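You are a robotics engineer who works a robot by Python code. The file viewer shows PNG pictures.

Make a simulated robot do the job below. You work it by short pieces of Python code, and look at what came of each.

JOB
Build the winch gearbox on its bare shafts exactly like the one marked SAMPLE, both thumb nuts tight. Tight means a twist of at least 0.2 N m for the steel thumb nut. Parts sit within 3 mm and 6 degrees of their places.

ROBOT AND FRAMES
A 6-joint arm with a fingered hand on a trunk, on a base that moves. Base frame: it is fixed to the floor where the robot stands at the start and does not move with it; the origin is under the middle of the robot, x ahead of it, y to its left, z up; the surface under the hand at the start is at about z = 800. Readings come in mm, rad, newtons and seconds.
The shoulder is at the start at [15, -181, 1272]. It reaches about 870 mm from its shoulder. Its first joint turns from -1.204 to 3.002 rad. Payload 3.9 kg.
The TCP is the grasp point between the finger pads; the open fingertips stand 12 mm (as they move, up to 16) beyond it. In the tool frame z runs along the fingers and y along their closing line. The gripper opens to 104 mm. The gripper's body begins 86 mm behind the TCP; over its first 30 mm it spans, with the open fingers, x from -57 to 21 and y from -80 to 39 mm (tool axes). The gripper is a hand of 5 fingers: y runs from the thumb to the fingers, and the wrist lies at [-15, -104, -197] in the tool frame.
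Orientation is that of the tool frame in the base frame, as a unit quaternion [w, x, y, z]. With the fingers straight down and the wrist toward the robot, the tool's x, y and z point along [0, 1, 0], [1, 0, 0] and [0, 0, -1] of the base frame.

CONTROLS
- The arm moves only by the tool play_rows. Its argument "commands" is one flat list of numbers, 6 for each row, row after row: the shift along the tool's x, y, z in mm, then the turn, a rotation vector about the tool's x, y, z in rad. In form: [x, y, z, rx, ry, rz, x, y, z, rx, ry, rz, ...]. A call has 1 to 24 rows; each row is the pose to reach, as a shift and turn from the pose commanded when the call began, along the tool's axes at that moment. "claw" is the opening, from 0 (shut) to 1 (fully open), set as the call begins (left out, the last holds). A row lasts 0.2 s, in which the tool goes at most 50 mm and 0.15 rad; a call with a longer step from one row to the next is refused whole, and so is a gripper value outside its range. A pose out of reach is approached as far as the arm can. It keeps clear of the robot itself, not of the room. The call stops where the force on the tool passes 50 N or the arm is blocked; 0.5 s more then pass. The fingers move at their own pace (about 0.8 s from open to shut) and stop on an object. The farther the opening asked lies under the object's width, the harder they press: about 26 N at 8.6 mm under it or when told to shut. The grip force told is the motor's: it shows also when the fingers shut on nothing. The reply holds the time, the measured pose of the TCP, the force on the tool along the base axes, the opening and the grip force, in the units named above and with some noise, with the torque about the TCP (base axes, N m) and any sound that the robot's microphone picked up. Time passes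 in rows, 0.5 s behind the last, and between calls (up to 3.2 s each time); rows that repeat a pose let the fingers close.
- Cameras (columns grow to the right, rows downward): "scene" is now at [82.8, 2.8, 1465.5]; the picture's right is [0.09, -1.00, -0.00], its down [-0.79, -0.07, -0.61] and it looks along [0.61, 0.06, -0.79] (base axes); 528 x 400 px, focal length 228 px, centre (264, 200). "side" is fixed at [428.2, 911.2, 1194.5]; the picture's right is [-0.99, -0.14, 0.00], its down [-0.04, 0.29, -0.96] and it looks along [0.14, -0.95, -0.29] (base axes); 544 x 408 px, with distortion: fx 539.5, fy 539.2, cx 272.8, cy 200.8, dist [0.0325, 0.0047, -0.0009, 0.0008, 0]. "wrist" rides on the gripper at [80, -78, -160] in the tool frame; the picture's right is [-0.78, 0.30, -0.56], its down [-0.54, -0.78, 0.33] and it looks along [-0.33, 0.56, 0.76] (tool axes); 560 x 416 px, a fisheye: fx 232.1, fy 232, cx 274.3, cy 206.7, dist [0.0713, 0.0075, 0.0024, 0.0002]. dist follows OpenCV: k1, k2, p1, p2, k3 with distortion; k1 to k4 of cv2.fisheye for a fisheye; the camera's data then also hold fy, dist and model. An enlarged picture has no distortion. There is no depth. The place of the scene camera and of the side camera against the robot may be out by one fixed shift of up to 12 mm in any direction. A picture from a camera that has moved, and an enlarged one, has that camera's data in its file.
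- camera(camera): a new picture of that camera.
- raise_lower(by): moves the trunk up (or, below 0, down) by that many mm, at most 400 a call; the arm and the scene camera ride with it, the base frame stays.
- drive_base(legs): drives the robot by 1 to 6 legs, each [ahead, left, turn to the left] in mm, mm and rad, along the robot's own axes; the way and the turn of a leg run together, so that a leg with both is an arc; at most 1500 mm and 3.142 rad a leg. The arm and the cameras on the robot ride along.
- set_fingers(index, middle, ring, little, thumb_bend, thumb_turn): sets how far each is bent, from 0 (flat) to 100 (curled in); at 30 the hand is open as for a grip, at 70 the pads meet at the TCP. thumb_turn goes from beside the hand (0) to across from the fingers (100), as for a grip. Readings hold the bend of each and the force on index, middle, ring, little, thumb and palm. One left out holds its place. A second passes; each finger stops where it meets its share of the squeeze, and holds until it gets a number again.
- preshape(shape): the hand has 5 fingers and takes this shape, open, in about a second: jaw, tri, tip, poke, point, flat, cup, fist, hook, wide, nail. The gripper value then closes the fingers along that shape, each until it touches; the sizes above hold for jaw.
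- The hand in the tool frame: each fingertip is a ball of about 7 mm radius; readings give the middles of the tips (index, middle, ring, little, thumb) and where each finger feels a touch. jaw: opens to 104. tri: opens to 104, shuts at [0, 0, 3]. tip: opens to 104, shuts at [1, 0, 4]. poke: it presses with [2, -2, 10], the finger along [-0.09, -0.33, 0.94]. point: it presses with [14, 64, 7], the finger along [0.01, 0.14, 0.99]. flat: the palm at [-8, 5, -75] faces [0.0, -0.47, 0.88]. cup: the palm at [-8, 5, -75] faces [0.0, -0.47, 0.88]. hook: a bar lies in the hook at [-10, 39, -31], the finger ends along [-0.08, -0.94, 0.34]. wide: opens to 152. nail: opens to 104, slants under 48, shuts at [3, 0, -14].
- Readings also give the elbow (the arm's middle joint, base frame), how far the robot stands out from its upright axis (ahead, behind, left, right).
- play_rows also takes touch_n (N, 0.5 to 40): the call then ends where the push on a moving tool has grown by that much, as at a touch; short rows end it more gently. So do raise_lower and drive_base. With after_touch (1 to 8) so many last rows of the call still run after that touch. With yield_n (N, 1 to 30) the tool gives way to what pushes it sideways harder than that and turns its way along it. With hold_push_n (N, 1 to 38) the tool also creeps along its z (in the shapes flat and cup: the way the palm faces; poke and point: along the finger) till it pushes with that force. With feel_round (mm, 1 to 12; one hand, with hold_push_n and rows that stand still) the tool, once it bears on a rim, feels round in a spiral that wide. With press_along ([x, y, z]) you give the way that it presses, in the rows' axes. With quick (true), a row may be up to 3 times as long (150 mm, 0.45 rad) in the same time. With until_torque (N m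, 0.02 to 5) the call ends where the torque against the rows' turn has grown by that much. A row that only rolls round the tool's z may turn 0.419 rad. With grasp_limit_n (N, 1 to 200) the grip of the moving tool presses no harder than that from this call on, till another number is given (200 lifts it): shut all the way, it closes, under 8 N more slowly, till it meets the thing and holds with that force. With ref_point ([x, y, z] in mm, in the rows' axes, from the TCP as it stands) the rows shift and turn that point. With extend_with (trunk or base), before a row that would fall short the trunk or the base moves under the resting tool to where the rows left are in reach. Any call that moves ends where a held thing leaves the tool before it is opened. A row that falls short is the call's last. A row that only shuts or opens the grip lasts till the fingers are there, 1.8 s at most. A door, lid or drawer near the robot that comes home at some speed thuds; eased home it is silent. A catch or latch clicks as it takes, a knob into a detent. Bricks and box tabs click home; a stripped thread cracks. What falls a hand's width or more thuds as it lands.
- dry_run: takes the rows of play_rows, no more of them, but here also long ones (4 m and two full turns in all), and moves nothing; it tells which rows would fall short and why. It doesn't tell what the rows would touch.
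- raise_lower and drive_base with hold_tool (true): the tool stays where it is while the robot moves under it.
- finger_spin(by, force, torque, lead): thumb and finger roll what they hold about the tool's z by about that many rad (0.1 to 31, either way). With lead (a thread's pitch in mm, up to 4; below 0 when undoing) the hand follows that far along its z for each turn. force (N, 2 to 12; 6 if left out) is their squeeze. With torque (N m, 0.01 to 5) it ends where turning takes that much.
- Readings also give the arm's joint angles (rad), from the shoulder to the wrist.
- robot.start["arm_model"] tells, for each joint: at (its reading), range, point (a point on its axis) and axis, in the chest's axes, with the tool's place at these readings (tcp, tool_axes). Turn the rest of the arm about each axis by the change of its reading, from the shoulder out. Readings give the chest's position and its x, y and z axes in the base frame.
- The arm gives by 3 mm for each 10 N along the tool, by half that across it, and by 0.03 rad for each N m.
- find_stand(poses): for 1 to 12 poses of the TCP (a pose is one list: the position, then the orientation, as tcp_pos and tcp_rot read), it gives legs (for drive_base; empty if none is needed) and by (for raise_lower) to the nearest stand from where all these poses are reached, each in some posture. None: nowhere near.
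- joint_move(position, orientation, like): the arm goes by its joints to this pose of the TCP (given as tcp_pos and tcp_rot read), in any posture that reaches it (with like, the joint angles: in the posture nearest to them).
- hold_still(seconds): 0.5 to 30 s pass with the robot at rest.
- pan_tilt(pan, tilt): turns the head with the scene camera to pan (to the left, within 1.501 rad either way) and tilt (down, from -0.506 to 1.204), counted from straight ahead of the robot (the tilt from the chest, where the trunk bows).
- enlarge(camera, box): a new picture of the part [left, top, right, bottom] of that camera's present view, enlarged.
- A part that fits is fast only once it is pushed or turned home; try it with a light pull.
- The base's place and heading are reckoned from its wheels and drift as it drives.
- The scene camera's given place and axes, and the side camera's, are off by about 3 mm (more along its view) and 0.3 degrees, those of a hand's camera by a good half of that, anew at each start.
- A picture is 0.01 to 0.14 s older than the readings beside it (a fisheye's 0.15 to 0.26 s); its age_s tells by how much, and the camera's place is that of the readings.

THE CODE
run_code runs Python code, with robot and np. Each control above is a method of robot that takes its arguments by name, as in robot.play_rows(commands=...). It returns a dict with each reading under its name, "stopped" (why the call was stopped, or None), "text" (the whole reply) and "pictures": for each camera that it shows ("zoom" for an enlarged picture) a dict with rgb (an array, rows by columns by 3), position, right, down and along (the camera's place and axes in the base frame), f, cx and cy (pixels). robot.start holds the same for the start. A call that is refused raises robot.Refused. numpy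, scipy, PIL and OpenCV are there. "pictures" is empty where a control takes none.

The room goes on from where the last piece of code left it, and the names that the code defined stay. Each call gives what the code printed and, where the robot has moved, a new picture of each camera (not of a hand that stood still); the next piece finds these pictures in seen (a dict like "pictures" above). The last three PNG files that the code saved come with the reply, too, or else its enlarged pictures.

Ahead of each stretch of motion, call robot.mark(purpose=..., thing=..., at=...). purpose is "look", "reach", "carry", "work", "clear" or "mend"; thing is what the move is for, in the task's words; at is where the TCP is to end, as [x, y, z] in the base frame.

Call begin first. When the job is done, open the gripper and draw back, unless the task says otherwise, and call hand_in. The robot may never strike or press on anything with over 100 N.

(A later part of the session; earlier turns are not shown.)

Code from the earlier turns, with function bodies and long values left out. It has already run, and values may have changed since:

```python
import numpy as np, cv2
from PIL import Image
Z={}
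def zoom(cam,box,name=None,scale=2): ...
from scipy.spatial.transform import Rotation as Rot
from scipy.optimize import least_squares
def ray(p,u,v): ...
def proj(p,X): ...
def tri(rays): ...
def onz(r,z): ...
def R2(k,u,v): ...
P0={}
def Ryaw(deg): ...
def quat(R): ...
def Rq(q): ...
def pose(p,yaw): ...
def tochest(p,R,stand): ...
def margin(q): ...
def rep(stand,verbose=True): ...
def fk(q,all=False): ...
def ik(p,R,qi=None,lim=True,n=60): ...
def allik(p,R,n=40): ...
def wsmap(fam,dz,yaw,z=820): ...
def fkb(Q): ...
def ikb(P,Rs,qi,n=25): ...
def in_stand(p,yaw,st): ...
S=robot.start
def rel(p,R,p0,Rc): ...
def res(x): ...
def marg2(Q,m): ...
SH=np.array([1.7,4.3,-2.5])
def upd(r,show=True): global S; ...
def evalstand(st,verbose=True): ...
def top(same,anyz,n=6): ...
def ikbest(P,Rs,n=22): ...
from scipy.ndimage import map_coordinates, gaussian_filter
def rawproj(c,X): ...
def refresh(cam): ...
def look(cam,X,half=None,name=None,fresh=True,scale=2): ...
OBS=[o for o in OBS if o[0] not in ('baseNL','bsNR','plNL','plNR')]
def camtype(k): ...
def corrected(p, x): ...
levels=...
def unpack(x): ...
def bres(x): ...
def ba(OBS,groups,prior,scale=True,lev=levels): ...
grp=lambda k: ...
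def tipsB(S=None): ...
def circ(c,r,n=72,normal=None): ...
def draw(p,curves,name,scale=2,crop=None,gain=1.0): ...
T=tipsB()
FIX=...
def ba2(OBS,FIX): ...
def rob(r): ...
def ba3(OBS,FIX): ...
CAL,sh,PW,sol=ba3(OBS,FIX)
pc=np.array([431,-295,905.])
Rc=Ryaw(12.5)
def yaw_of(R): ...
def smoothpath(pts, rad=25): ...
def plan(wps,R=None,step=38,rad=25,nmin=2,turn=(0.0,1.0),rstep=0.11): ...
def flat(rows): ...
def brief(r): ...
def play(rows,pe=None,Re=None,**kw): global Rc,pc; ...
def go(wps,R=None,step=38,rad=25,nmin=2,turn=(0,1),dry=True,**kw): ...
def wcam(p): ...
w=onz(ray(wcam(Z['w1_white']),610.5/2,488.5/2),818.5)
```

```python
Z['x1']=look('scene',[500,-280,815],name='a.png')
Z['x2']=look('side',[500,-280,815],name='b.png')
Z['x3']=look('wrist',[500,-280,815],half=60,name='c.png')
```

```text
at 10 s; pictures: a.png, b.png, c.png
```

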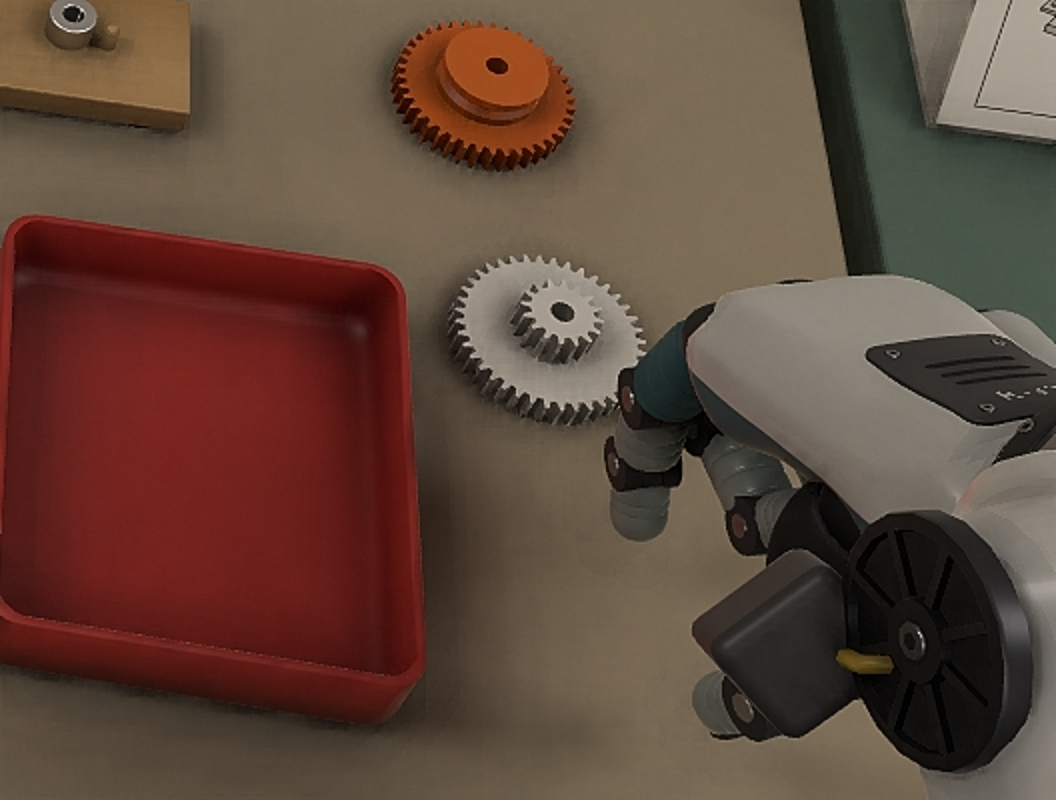

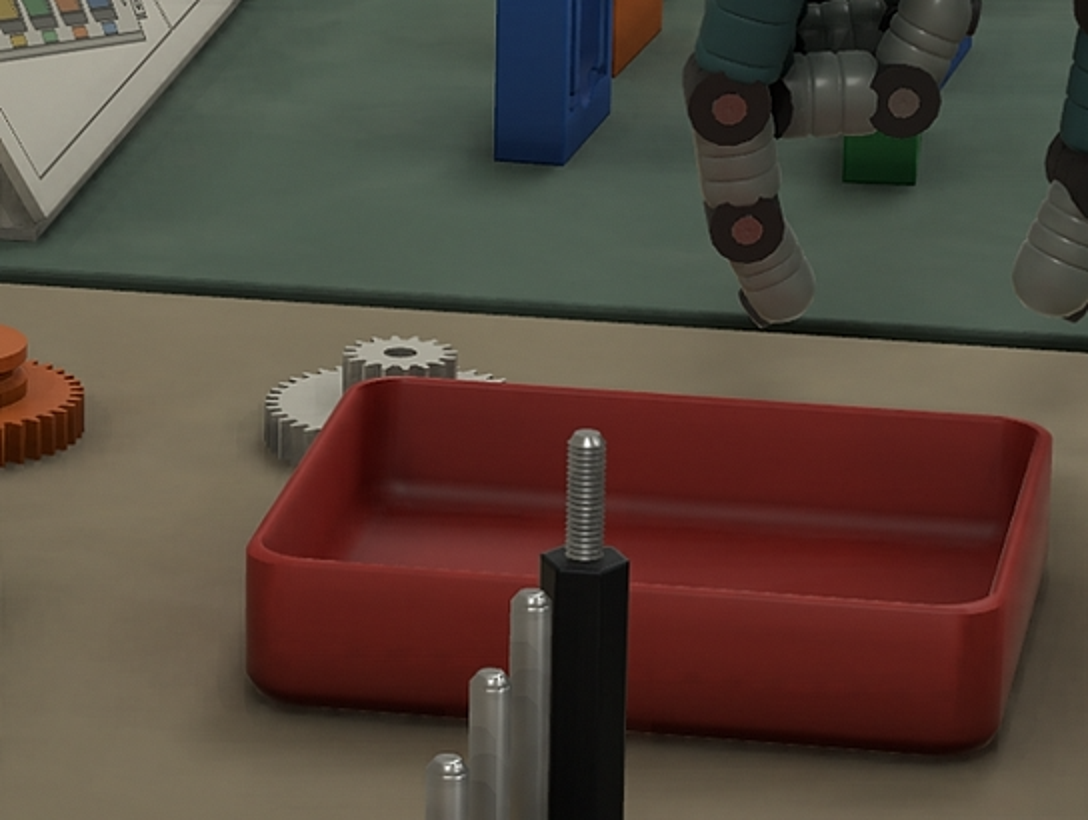

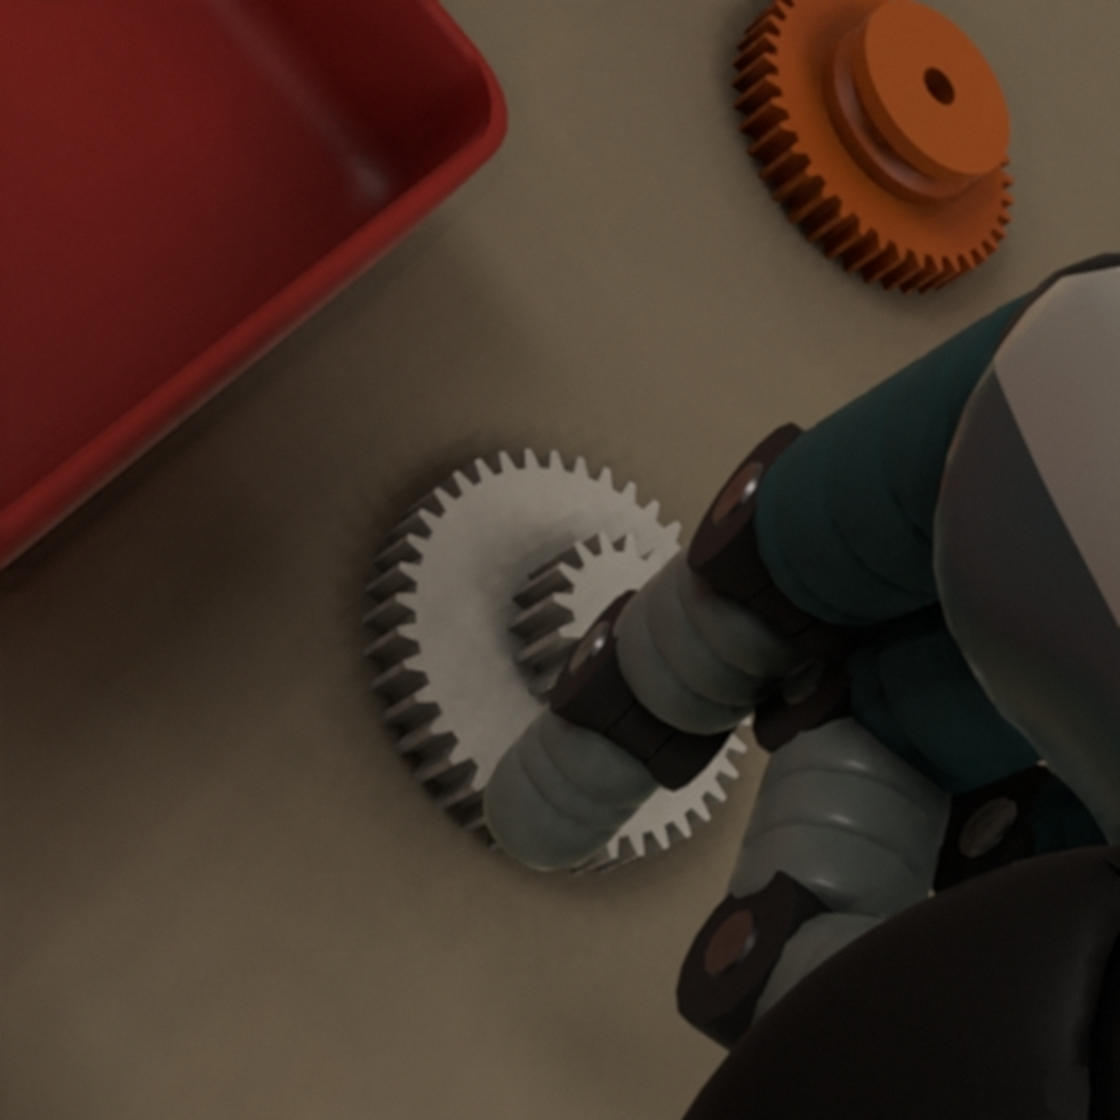

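```python
def cam(p): return corrected(p,CAL[p['cam']])
for k in Z: Z[k].setdefault('cam',camtype(k) if k[0] in 'sdw' else 'side')
def RC(k,u,v): return ray(cam(Z[k]),u/2,v/2)
X,res=tri([RC('x1',562,312),RC('x2',400,352)]);print(X,res)
print(onz(RC('x1',562,312),818.5),'orange',onz(RC('x1',497,65),818.5),onz(RC('x3',939,86),818.5),PW['orange'])
# gear outline model
def gear_pts(c,N,phase,m=1.2,tipw=0.9):
    rt=m*(N+2)/2;a=phase+2*np.pi*np.arange(N)/N
    return np.array(c)+rt*np.stack([np.cos(a),np.sin(a),0*a],1)
g=PW['green']
p=look('side',g,name=None);Z['d_green']=p
draw(cam(p),[circ(g,10.8,120),circ(g,3.1,40),(circ(g-[0,0,10],26.4,200),(255,0,0)),(circ(g-[0,0,18],26.4,200),(255,255,0)),(circ(g-[0,0,10],10.8,120),(255,0,0))],'a.png',gain=1.4)
b=PW['b2'];p=look('side',b)
draw(cam(p),[circ(b,8,80),circ(b,3.1,40),(circ(b-[0,0,8],8,80),(255,0,0))],'b.png',gain=1.4)
```

```text
[ 531.45 -287.59  818.12] [array([-0.14,  0.02, -0.11]), array([ 0.14, -0.02,  0.11])]
[ 530.97 -287.34  818.5 ] orange [ 618.73 -283.65  818.5 ] [ 618.95 -284.02  818.5 ] [ 618.97 -283.46  818.47]
at 10 s; pictures: a.png, b.png
```

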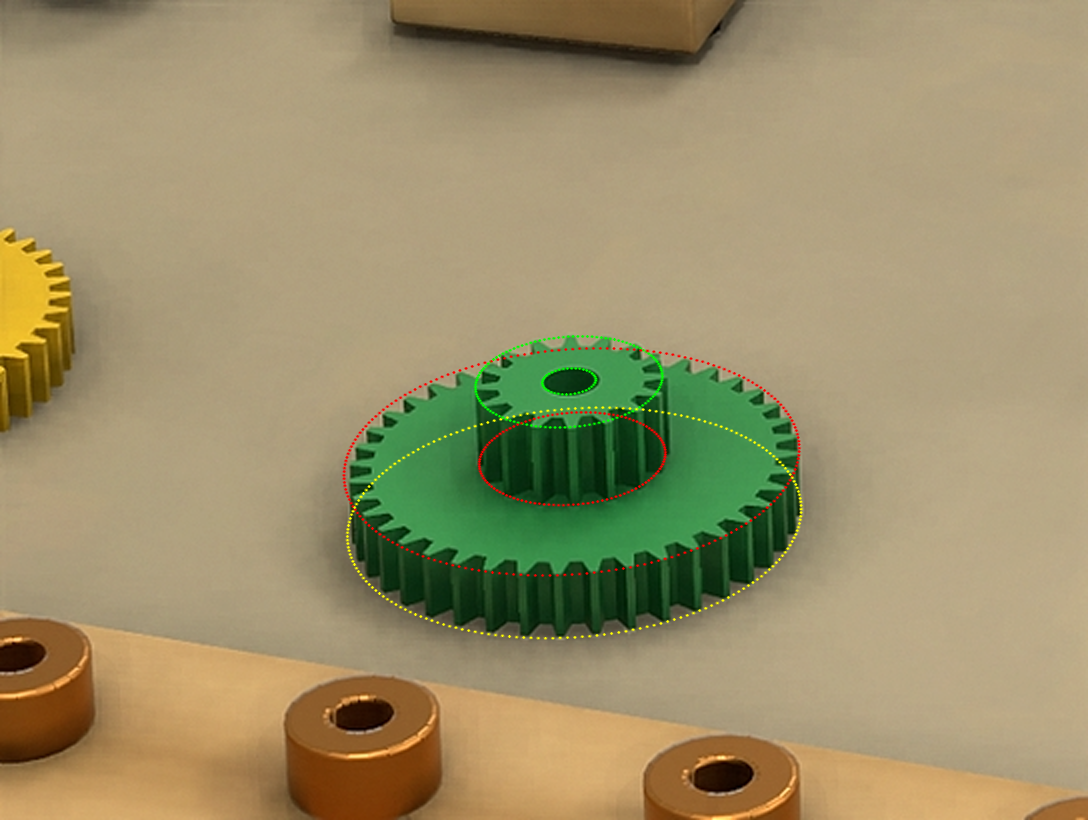

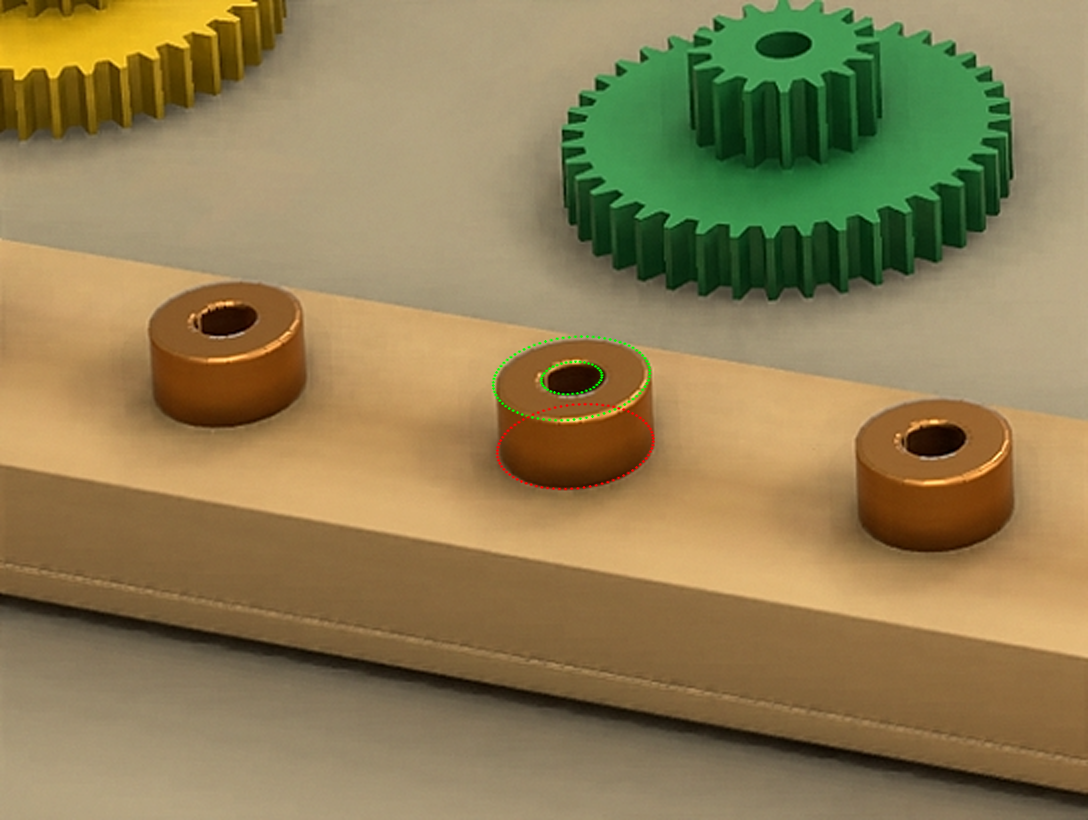

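```python
PW['white']=np.array([531.2,-287.5,818.5])
robot.mark(purpose='reach',thing='white gear',at=[531.2,-287.5,820.5])
r=go([[531.2,-287.5,841],[531.2,-287.5,833]],rad=10)
p=look('wrist',PW['white']);Z['w3']=p
g=PW['white']
draw(cam(p),[circ(g,10.8,120),circ(g,3.1,40),(circ(g-[0,0,10],26.1,200),(255,0,0))],'a.png',gain=1.4)
p=look('side',g+[0,0,15],name='b.png')
print(tipsB(),yaw_of(Rq(S['tcp_rot'])))
```

```text
t 11.1 stopped None | pos [531.1, -286.8, 833.7] cmd [ 531.2 -287.5  833. ] | F [0.6, 0.9, 0.0] T [0.02, 0.01, -0.01] | w 35.4 gf 0.0 ff [0.1, 0.1, 0.1, 0.0, 0.0, 0.0] | tips [0.3, 23.9, 3.6] [0.2, -26.0, 2.4] | q [0.297, 0.23, 0.0, 1.621, 0.361, -1.264, -0.204]
   > joints allow a turn about the tool's z of: [2.618, -1.571]
[[ 554.37 -281.32  830.11]
 [ 528.98 -296.73  880.67]
 [ 530.08 -312.79  888.33]
 [ 531.4  -325.22  895.89]
 [ 505.67 -292.23  831.29]] 12.50142136411711
at 11 s; pictures: scene, wrist, side, a.png, b.png
```

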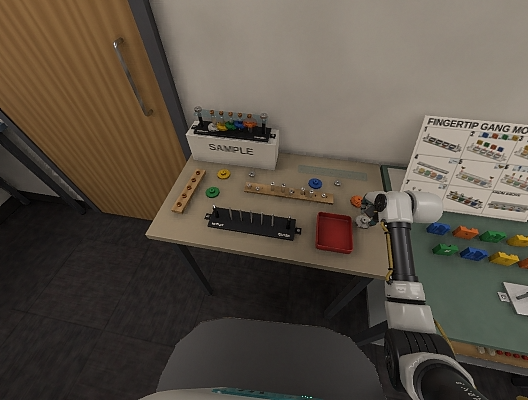

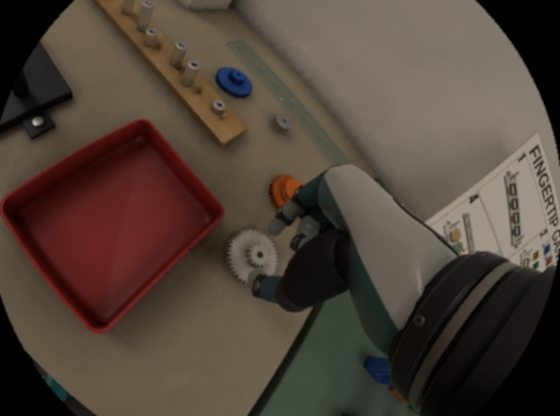

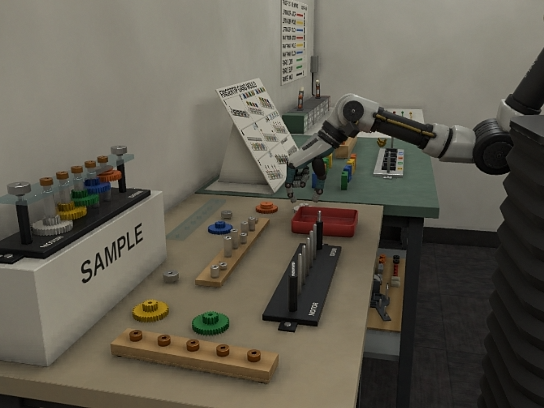

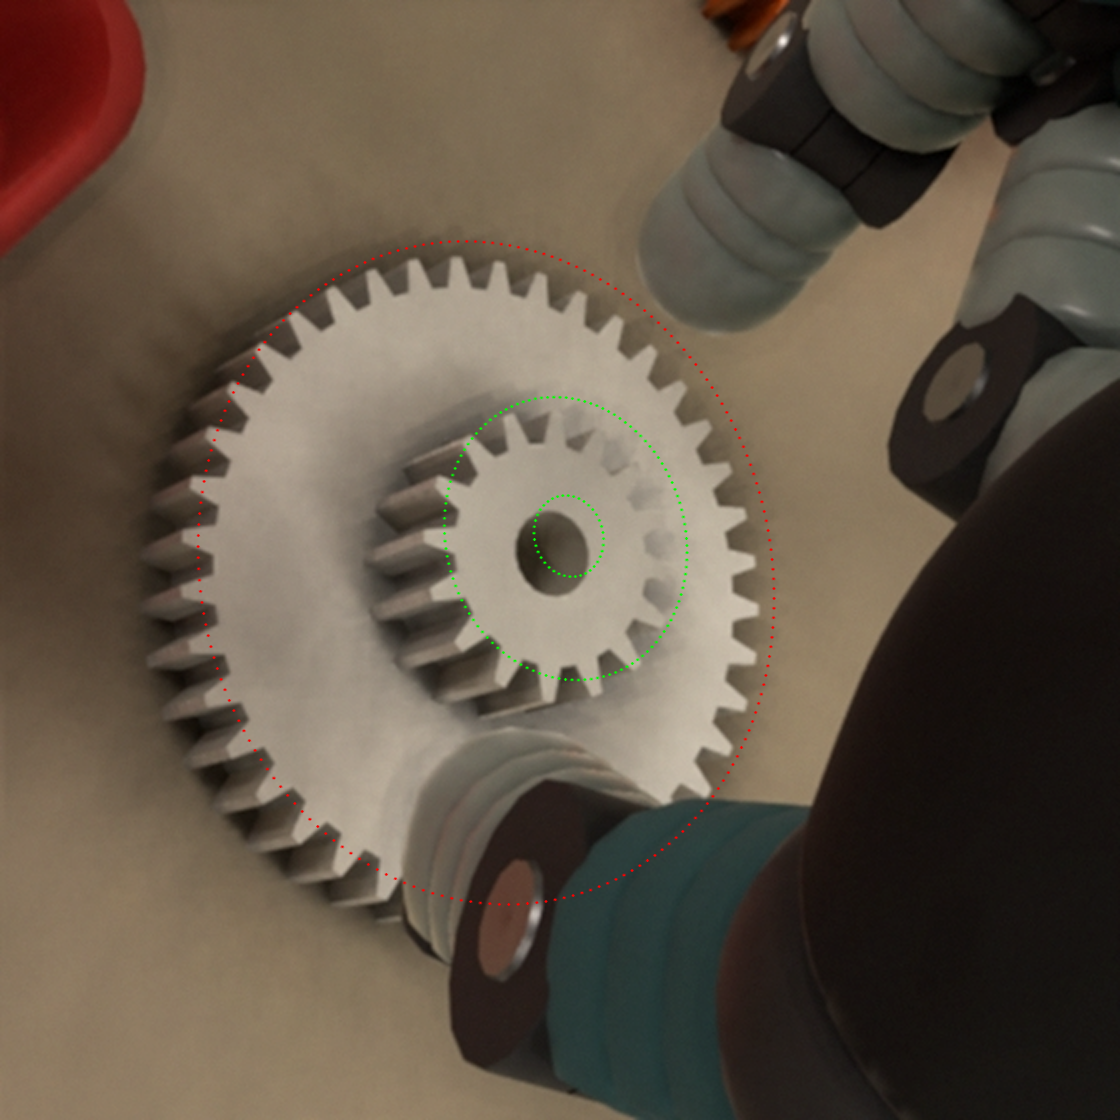

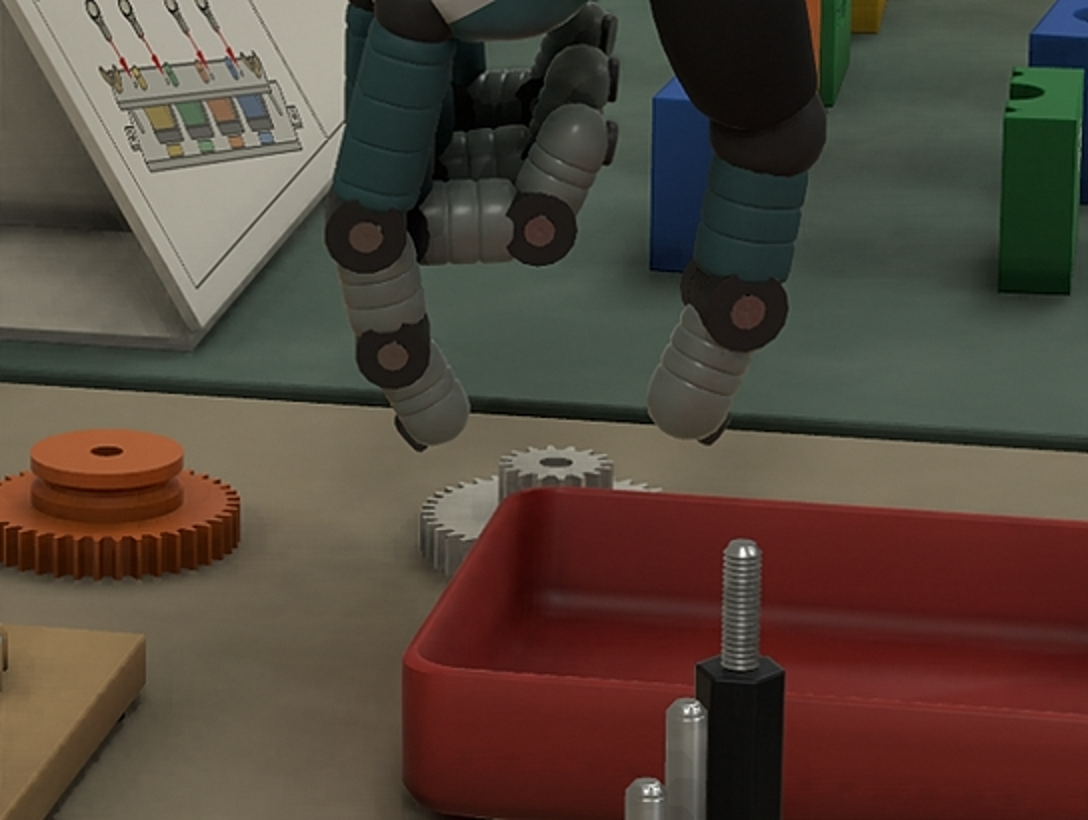

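```python
def bil(img,uv):
    uv=np.asarray(uv)-0.5
    return np.stack([map_coordinates(img[...,c],[uv[...,1],uv[...,0]],order=1,mode='nearest') for c in range(img.shape[2])],-1)
def fitcurve(p,pts,centre,rng_px=6,sign=0,it=2,sig=0.8,free_r=True,verbose=False):
    """fit the image shift of a closed/open 3D curve with normals away from centre; returns shifted projection of centre"""
    img=gaussian_filter(p['rgb'].astype(float),(sig,sig,0))
    uv=proj(p,pts);c=proj(p,centre)
    tn=np.gradient(uv,axis=0);nm=np.stack([tn[:,1],-tn[:,0]],1);nm/=np.linalg.norm(nm,axis=1)[:,None]
    nm*=np.sign(np.sum(nm*(uv-c),1))[:,None]
    d=np.zeros(3)
    for k in range(it):
        s=np.arange(-rng_px,rng_px+0.01,0.25)
        base=uv+d[:2]+nm*d[2]
        prof=bil(img,base[:,None]+nm[:,None]*s[None,:,None])
        g=np.gradient(prof,axis=1)
        gm=np.linalg.norm(g,axis=2) if sign==0 else sign*g.sum(2)
        j=gm[:,1:-1].argmax(1)+1;i=np.arange(len(j))
        a,b,cc=gm[i,j-1],gm[i,j],gm[i,j+1];off=s[j]+0.25*np.clip(0.5*(a-cc)/(a-2*b+cc-1e-9),-1,1)
        w0=np.clip(b/np.percentile(b,70),0,1)
        A=np.c_[nm,np.ones(len(nm))*(1 if free_r else 0)];w=w0.copy()
        for q in range(10):
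            x=np.linalg.solve((A*w[:,None]).T@A+1e-3*np.eye(3),(A*w[:,None]).T@off);e=off-A@x
            w=w0/(1+(e/0.4)**2)
        d+=x;rng_px=max(2,rng_px/2)
    if verbose: print('shift',d,'inl',np.mean(np.abs(e)<0.5).round(2))
    return c+d[:2]
def hole(p,X,r=3.1,**k):
    pc_=cam(p) if 'cam' in p else p
    return fitcurve(pc_,circ(X,r,60),X,**k)
p=look('wrist',PW['white']);print({a:b for a,b in p.items() if a!='rgb'})
X=onz(ray(cam(Z['w3']),553/2,552/2),818.5)
for q in (Z['w3'],p):
    uv=hole(q,X,sign=1,rng_px=12,it=3,verbose=True);print(uv*2,onz(ray(cam(q),*uv),818.5),q['position'])
draw(cam(p),[circ(g,10.8,120),circ(g,3.1,40),(circ(g-[0,0,10],26.1,200),(255,0,0))],'a.png',gain=1.4)
```

```text
{'position': array([ 437.3, -225.5,  993.8]), 'right': array([ 0.46, -0.7 ,  0.55]), 'down': array([-0.64, -0.69, -0.34]), 'along': array([ 0.62, -0.2 , -0.76]), 'f': 1310.3, 'cx': 356.4, 'cy': 1.2, 'age_s': 0.195, 'cam': 'wrist'}
shift [-0.27  0.8   0.62] inl 1.0
[552.46 553.6 ] [ 529.14 -287.14  818.5 ] [ 437.3 -225.5  993.8]
shift [-0.26  0.79  0.62] inl 1.0
[552.49 553.58] [ 529.15 -287.14  818.5 ] [ 437.3 -225.5  993.8]
at 11 s; pictures: a.png
```

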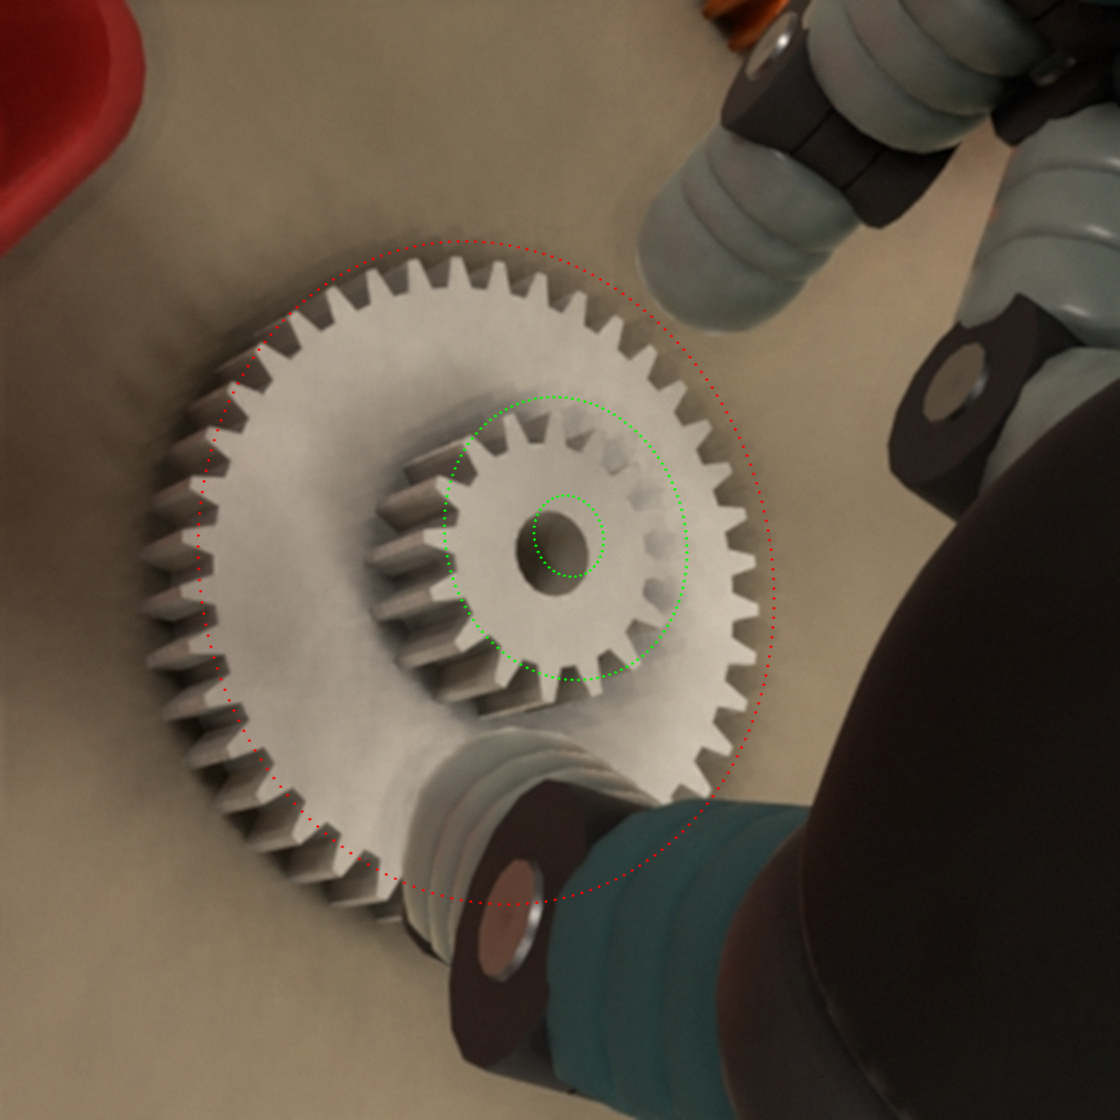

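```python
def still(t=0.5):
    r=robot.hold_still(seconds=t);upd(r,False);brief(r);return r
still()
p=look('wrist',PW['white'])
uv=hole(p,X,sign=1,rng_px=12,it=3,verbose=True);print(uv*2,onz(ray(cam(p),*uv),818.5),p['position'],S['tcp_rot'])
draw(cam(p),[circ(g,10.8,120),circ(g,3.1,40),(circ(g-[0,0,10],26.1,200),(255,0,0))],'a.png',gain=1.4)
```

```text
t 11.6 stopped None | pos [532.8, -286.5, 832.5] cmd [ 531.2 -287.5  833. ] | F [0.5, 0.7, 0.4] T [-0.02, -0.01, -0.03] | w 35.4 gf 0.1 ff [0.0, 0.0, 0.0, 0.0, 0.0, 0.1] | tips [0.3, 23.9, 3.6] [0.2, -26.0, 2.4] | q [0.3, 0.23, 0.0, 1.62, 0.363, -1.265, -0.204]
   > mean force: [0.09, -0.3, 0.04]
shift [ 9.3  -3.14  0.49] inl 1.0
[572.6  543.81] [ 530.71 -288.09  818.5 ] [ 439.4 -225.6  993.7] [-0.002, 0.625, 0.78, 0.001]
at 12 s; pictures: scene, wrist, side, a.png
```

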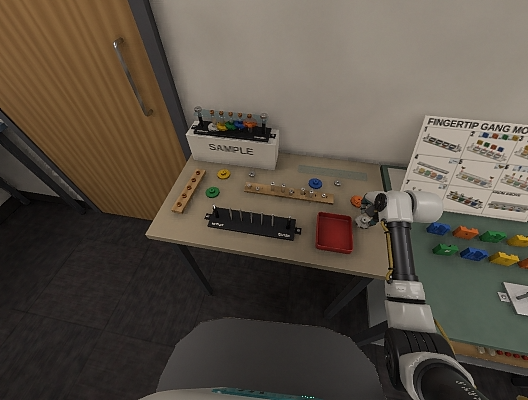

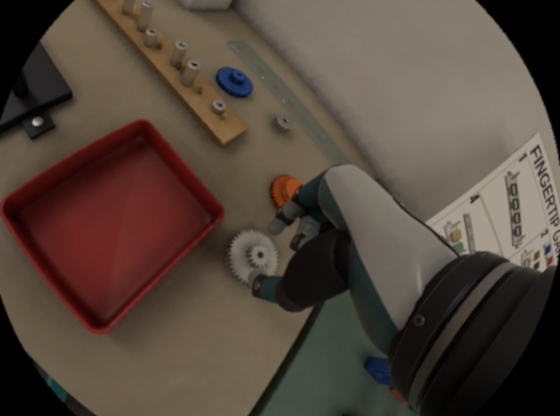

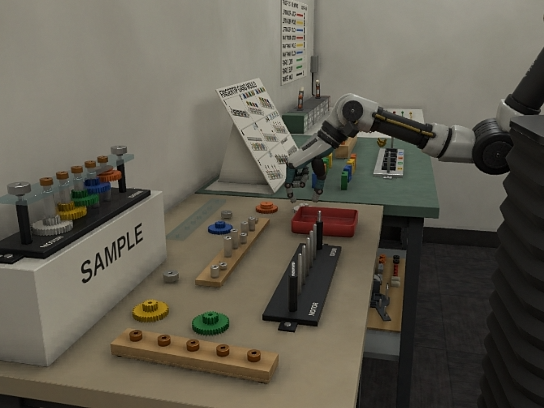

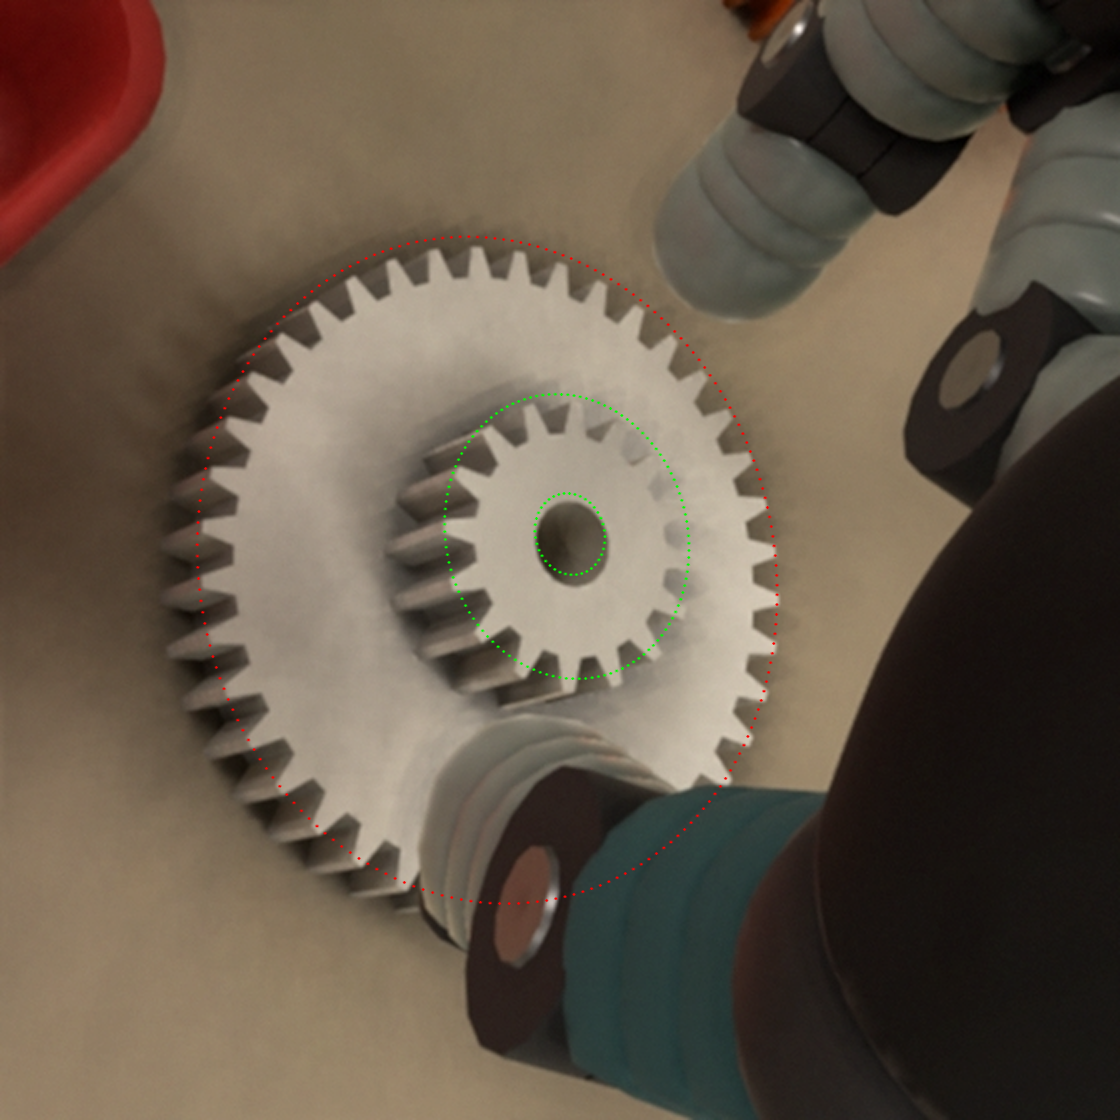

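```python
for i in range(5):
    r=robot.hold_still(seconds=0.5);upd(r,False)
    refresh('wrist');p=zoom('wrist',[212,207,306,301]);p['cam']='wrist'
    uv=hole(p,[530.7,-288,818.5],sign=1,rng_px=12,it=3)
    print(r['clock'],r['tcp_pos'],r['tcp_rot'],r['joint angles'],r['chest position'],'px',uv,p['position'],onz(ray(cam(p),*uv),818.5))
```

```text
12.1 [532.8, -286.6, 832.6] [-0.002, 0.626, 0.78, 0.001] [0.3, 0.23, 0.0, 1.62, 0.363, -1.265, -0.204] [-24.5, -1.7, 1272.0] px [293.52 270.95] [ 439.4 -225.7  993.7] [ 530.79 -287.96  818.5 ]
12.6 [532.7, -286.7, 832.5] [-0.002, 0.626, 0.78, 0.001] [0.3, 0.23, 0.0, 1.62, 0.363, -1.265, -0.204] [-24.5, -1.7, 1272.0] px [293.46 270.37] [ 439.3 -225.7  993.7] [ 530.74 -287.9   818.5 ]
13.2 [532.7, -286.7, 832.5] [-0.002, 0.626, 0.78, 0.001] [0.3, 0.23, 0.0, 1.62, 0.363, -1.265, -0.204] [-24.5, -1.7, 1272.0] px [293.41 270.43] [ 439.3 -225.7  993.7] [ 530.74 -287.9   818.5 ]
13.7 [532.8, -286.7, 832.5] [-0.002, 0.626, 0.78, 0.001] [0.3, 0.23, 0.0, 1.62, 0.363, -1.265, -0.204] [-24.5, -1.7, 1272.0] px [293.47 270.62] [ 439.3 -225.7  993.7] [ 530.72 -287.92  818.5 ]
14.2 [532.8, -286.6, 832.5] [-0.002, 0.626, 0.78, 0.001] [0.3, 0.23, 0.0, 1.62, 0.363, -1.265, -0.204] [-24.5, -1.7, 1272.0] px [293.63 270.78] [ 439.3 -225.7  993.7] [ 530.72 -287.96  818.5 ]
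at 14 s; pictures: scene, wrist, side, 311_zoom.png, 314_zoom.png, 317_zoom.png
```

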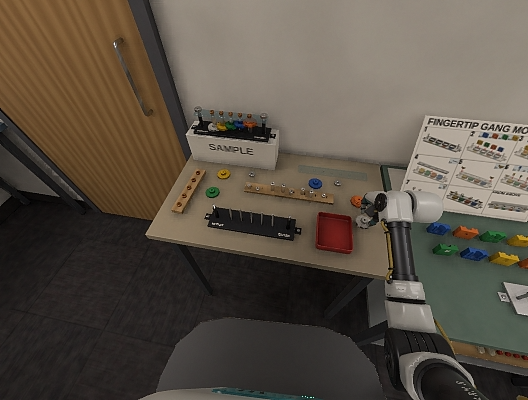

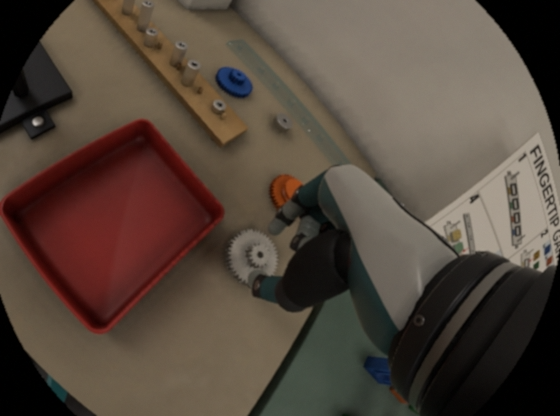

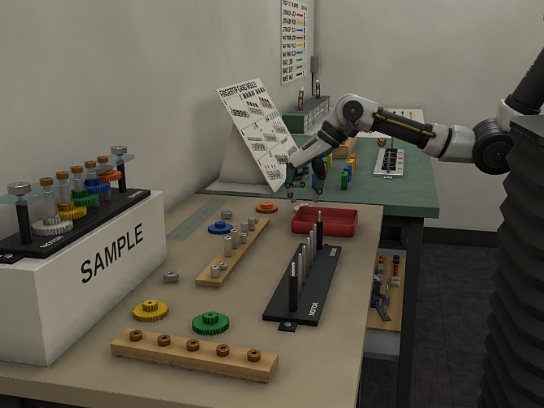

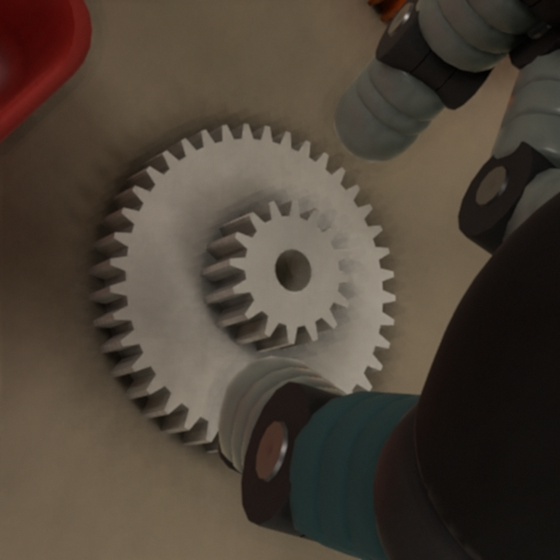

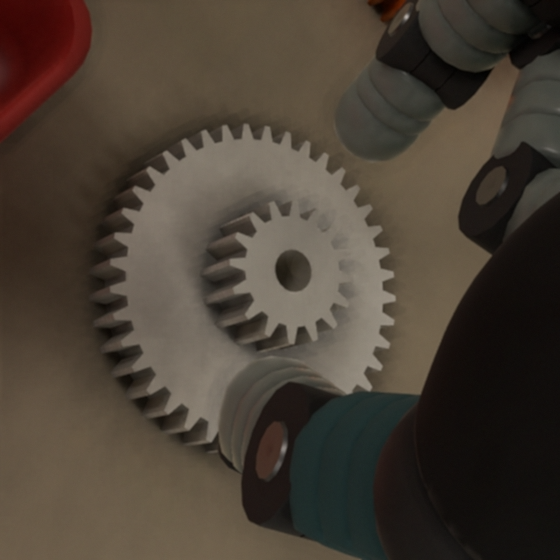

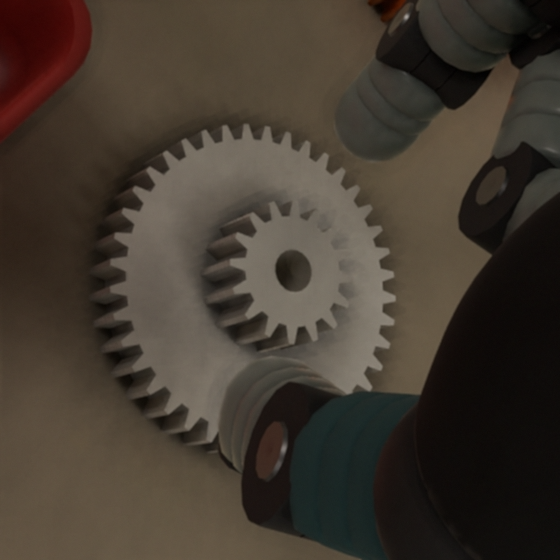

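```python
def tcp(): return np.array(S['tcp_pos'],float)
def toward(target,**kw):
    """shift the command by what the measured pose lacks"""
    return go([pc+(np.array(target,float)-tcp())],**kw)
r=toward([531.2,-288.1,820.6],nmin=3,touch_n=4)
still()
p=look('wrist',[530.7,-288,818.5])
uv=hole(p,[530.7,-288,818.5],sign=1,rng_px=12,it=3);X=onz(ray(cam(p),*uv),818.5);print(X,Rq(S['tcp_rot']).T@(X-tcp()))
Image.fromarray(p['rgb']).save('a.png')
```

```text
t 15.3 stopped None | pos [529.8, -288.8, 820.7] cmd [ 529.6 -289.   821.1] | F [-0.5, 0.6, 0.5] T [-0.02, 0.0, -0.01] | w 35.4 gf 0.1 ff [0.0, 0.0, 0.0, 0.1, 0.2, 0.0] | tips [0.3, 23.9, 3.6] [0.2, -26.0, 2.4] | q [0.286, 0.232, 0.0, 1.595, 0.368, -1.23, -0.215]
   > joints allow a turn about the tool's z of: [2.618, -1.571]
t 15.8 stopped None | pos [529.8, -288.7, 820.8] cmd [ 529.6 -289.   821.1] | F [0.3, 0.0, 0.0] T [0.02, 0.02, 0.01] | w 35.4 gf 0.1 ff [0.0, 0.0, 0.0, 0.0, 0.0, 0.0] | tips [0.3, 23.9, 3.6] [0.2, -26.0, 2.4] | q [0.286, 0.232, 0.0, 1.595, 0.368, -1.23, -0.215]
   > mean force: [-0.62, -0.37, 0.26]
[ 531.  -286.7  818.5] [1.68 1.61 2.31]
at 16 s; pictures: scene, wrist, side, a.png
```

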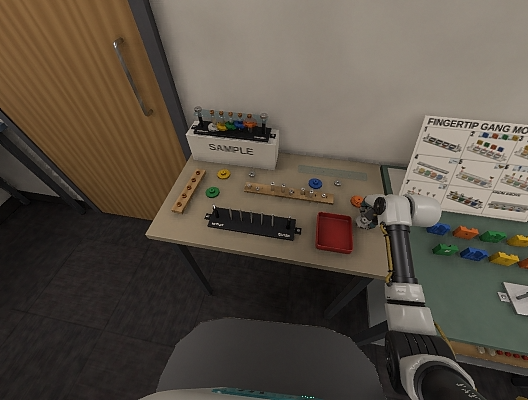

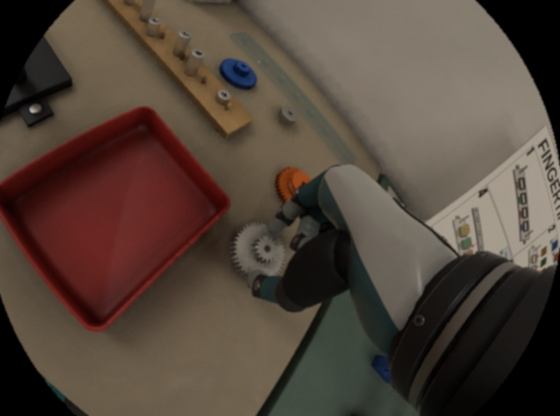

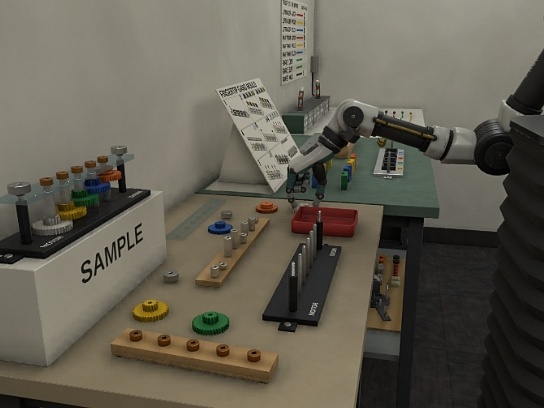

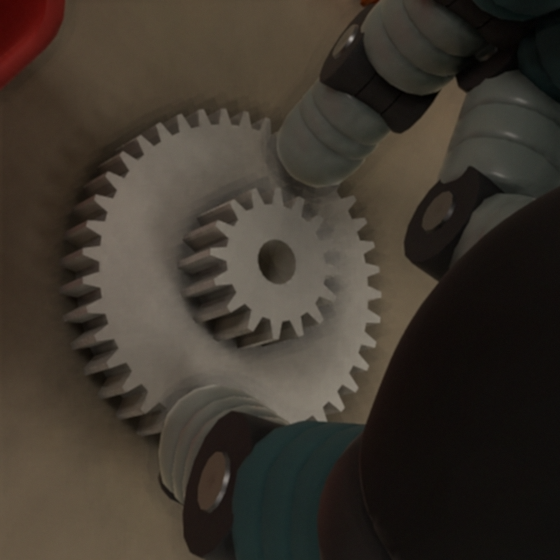

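```python
def intool(X): return Rq(S['tcp_rot']).T@(np.array(X)-tcp())
r=play([[0.7,1.0,0,0,0,0],[1.4,2.05,0,0,0,0],[1.4,2.05,0,0,0,0]],claw=0.26)
still()
p=look('wrist',[530.7,-288,818.5])
uv=hole(p,[531,-287,818.5],sign=1,rng_px=12,it=3);X=onz(ray(cam(p),*uv),818.5);print(X,intool(X))
Image.fromarray(p['rgb']).save('a.png')
p=look('side',X+[0,0,10],name='b.png')
```

```text
t 17.3 stopped None | pos [530.5, -287.4, 821.4] cmd [ 531.3  -287.19  821.1 ] | F [0.0, -0.1, 1.4] T [0.01, 0.0, 0.02] | w 26.1 gf 0.0 ff [0.0, 0.1, 0.0, 0.0, 0.0, 0.0] | tips [0.0, 20.9, 4.2] [0.2, -21.9, 3.2] | q [0.291, 0.227, 0.0, 1.592, 0.363, -1.23, -0.215]
   > joints allow a turn about the tool's z of: [2.618, -1.571]
t 17.8 stopped None | pos [530.2, -287.3, 821.6] cmd [ 531.3  -287.19  821.1 ] | F [0.1, 0.3, -0.6] T [-0.01, -0.04, -0.03] | w 26.2 gf 0.0 ff [0.0, 0.0, 0.0, 0.1, 0.0, 0.0] | tips [0.0, 20.9, 4.2] [0.2, -21.9, 3.2] | q [0.29, 0.227, 0.0, 1.593, 0.363, -1.232, -0.215]
   > mean force: [0.0, 0.24, -0.23]
[ 531.3  -287.08  818.5 ] [-0.04  1.13  3.1 ]
at 18 s; pictures: scene, wrist, side, a.png, b.png
```

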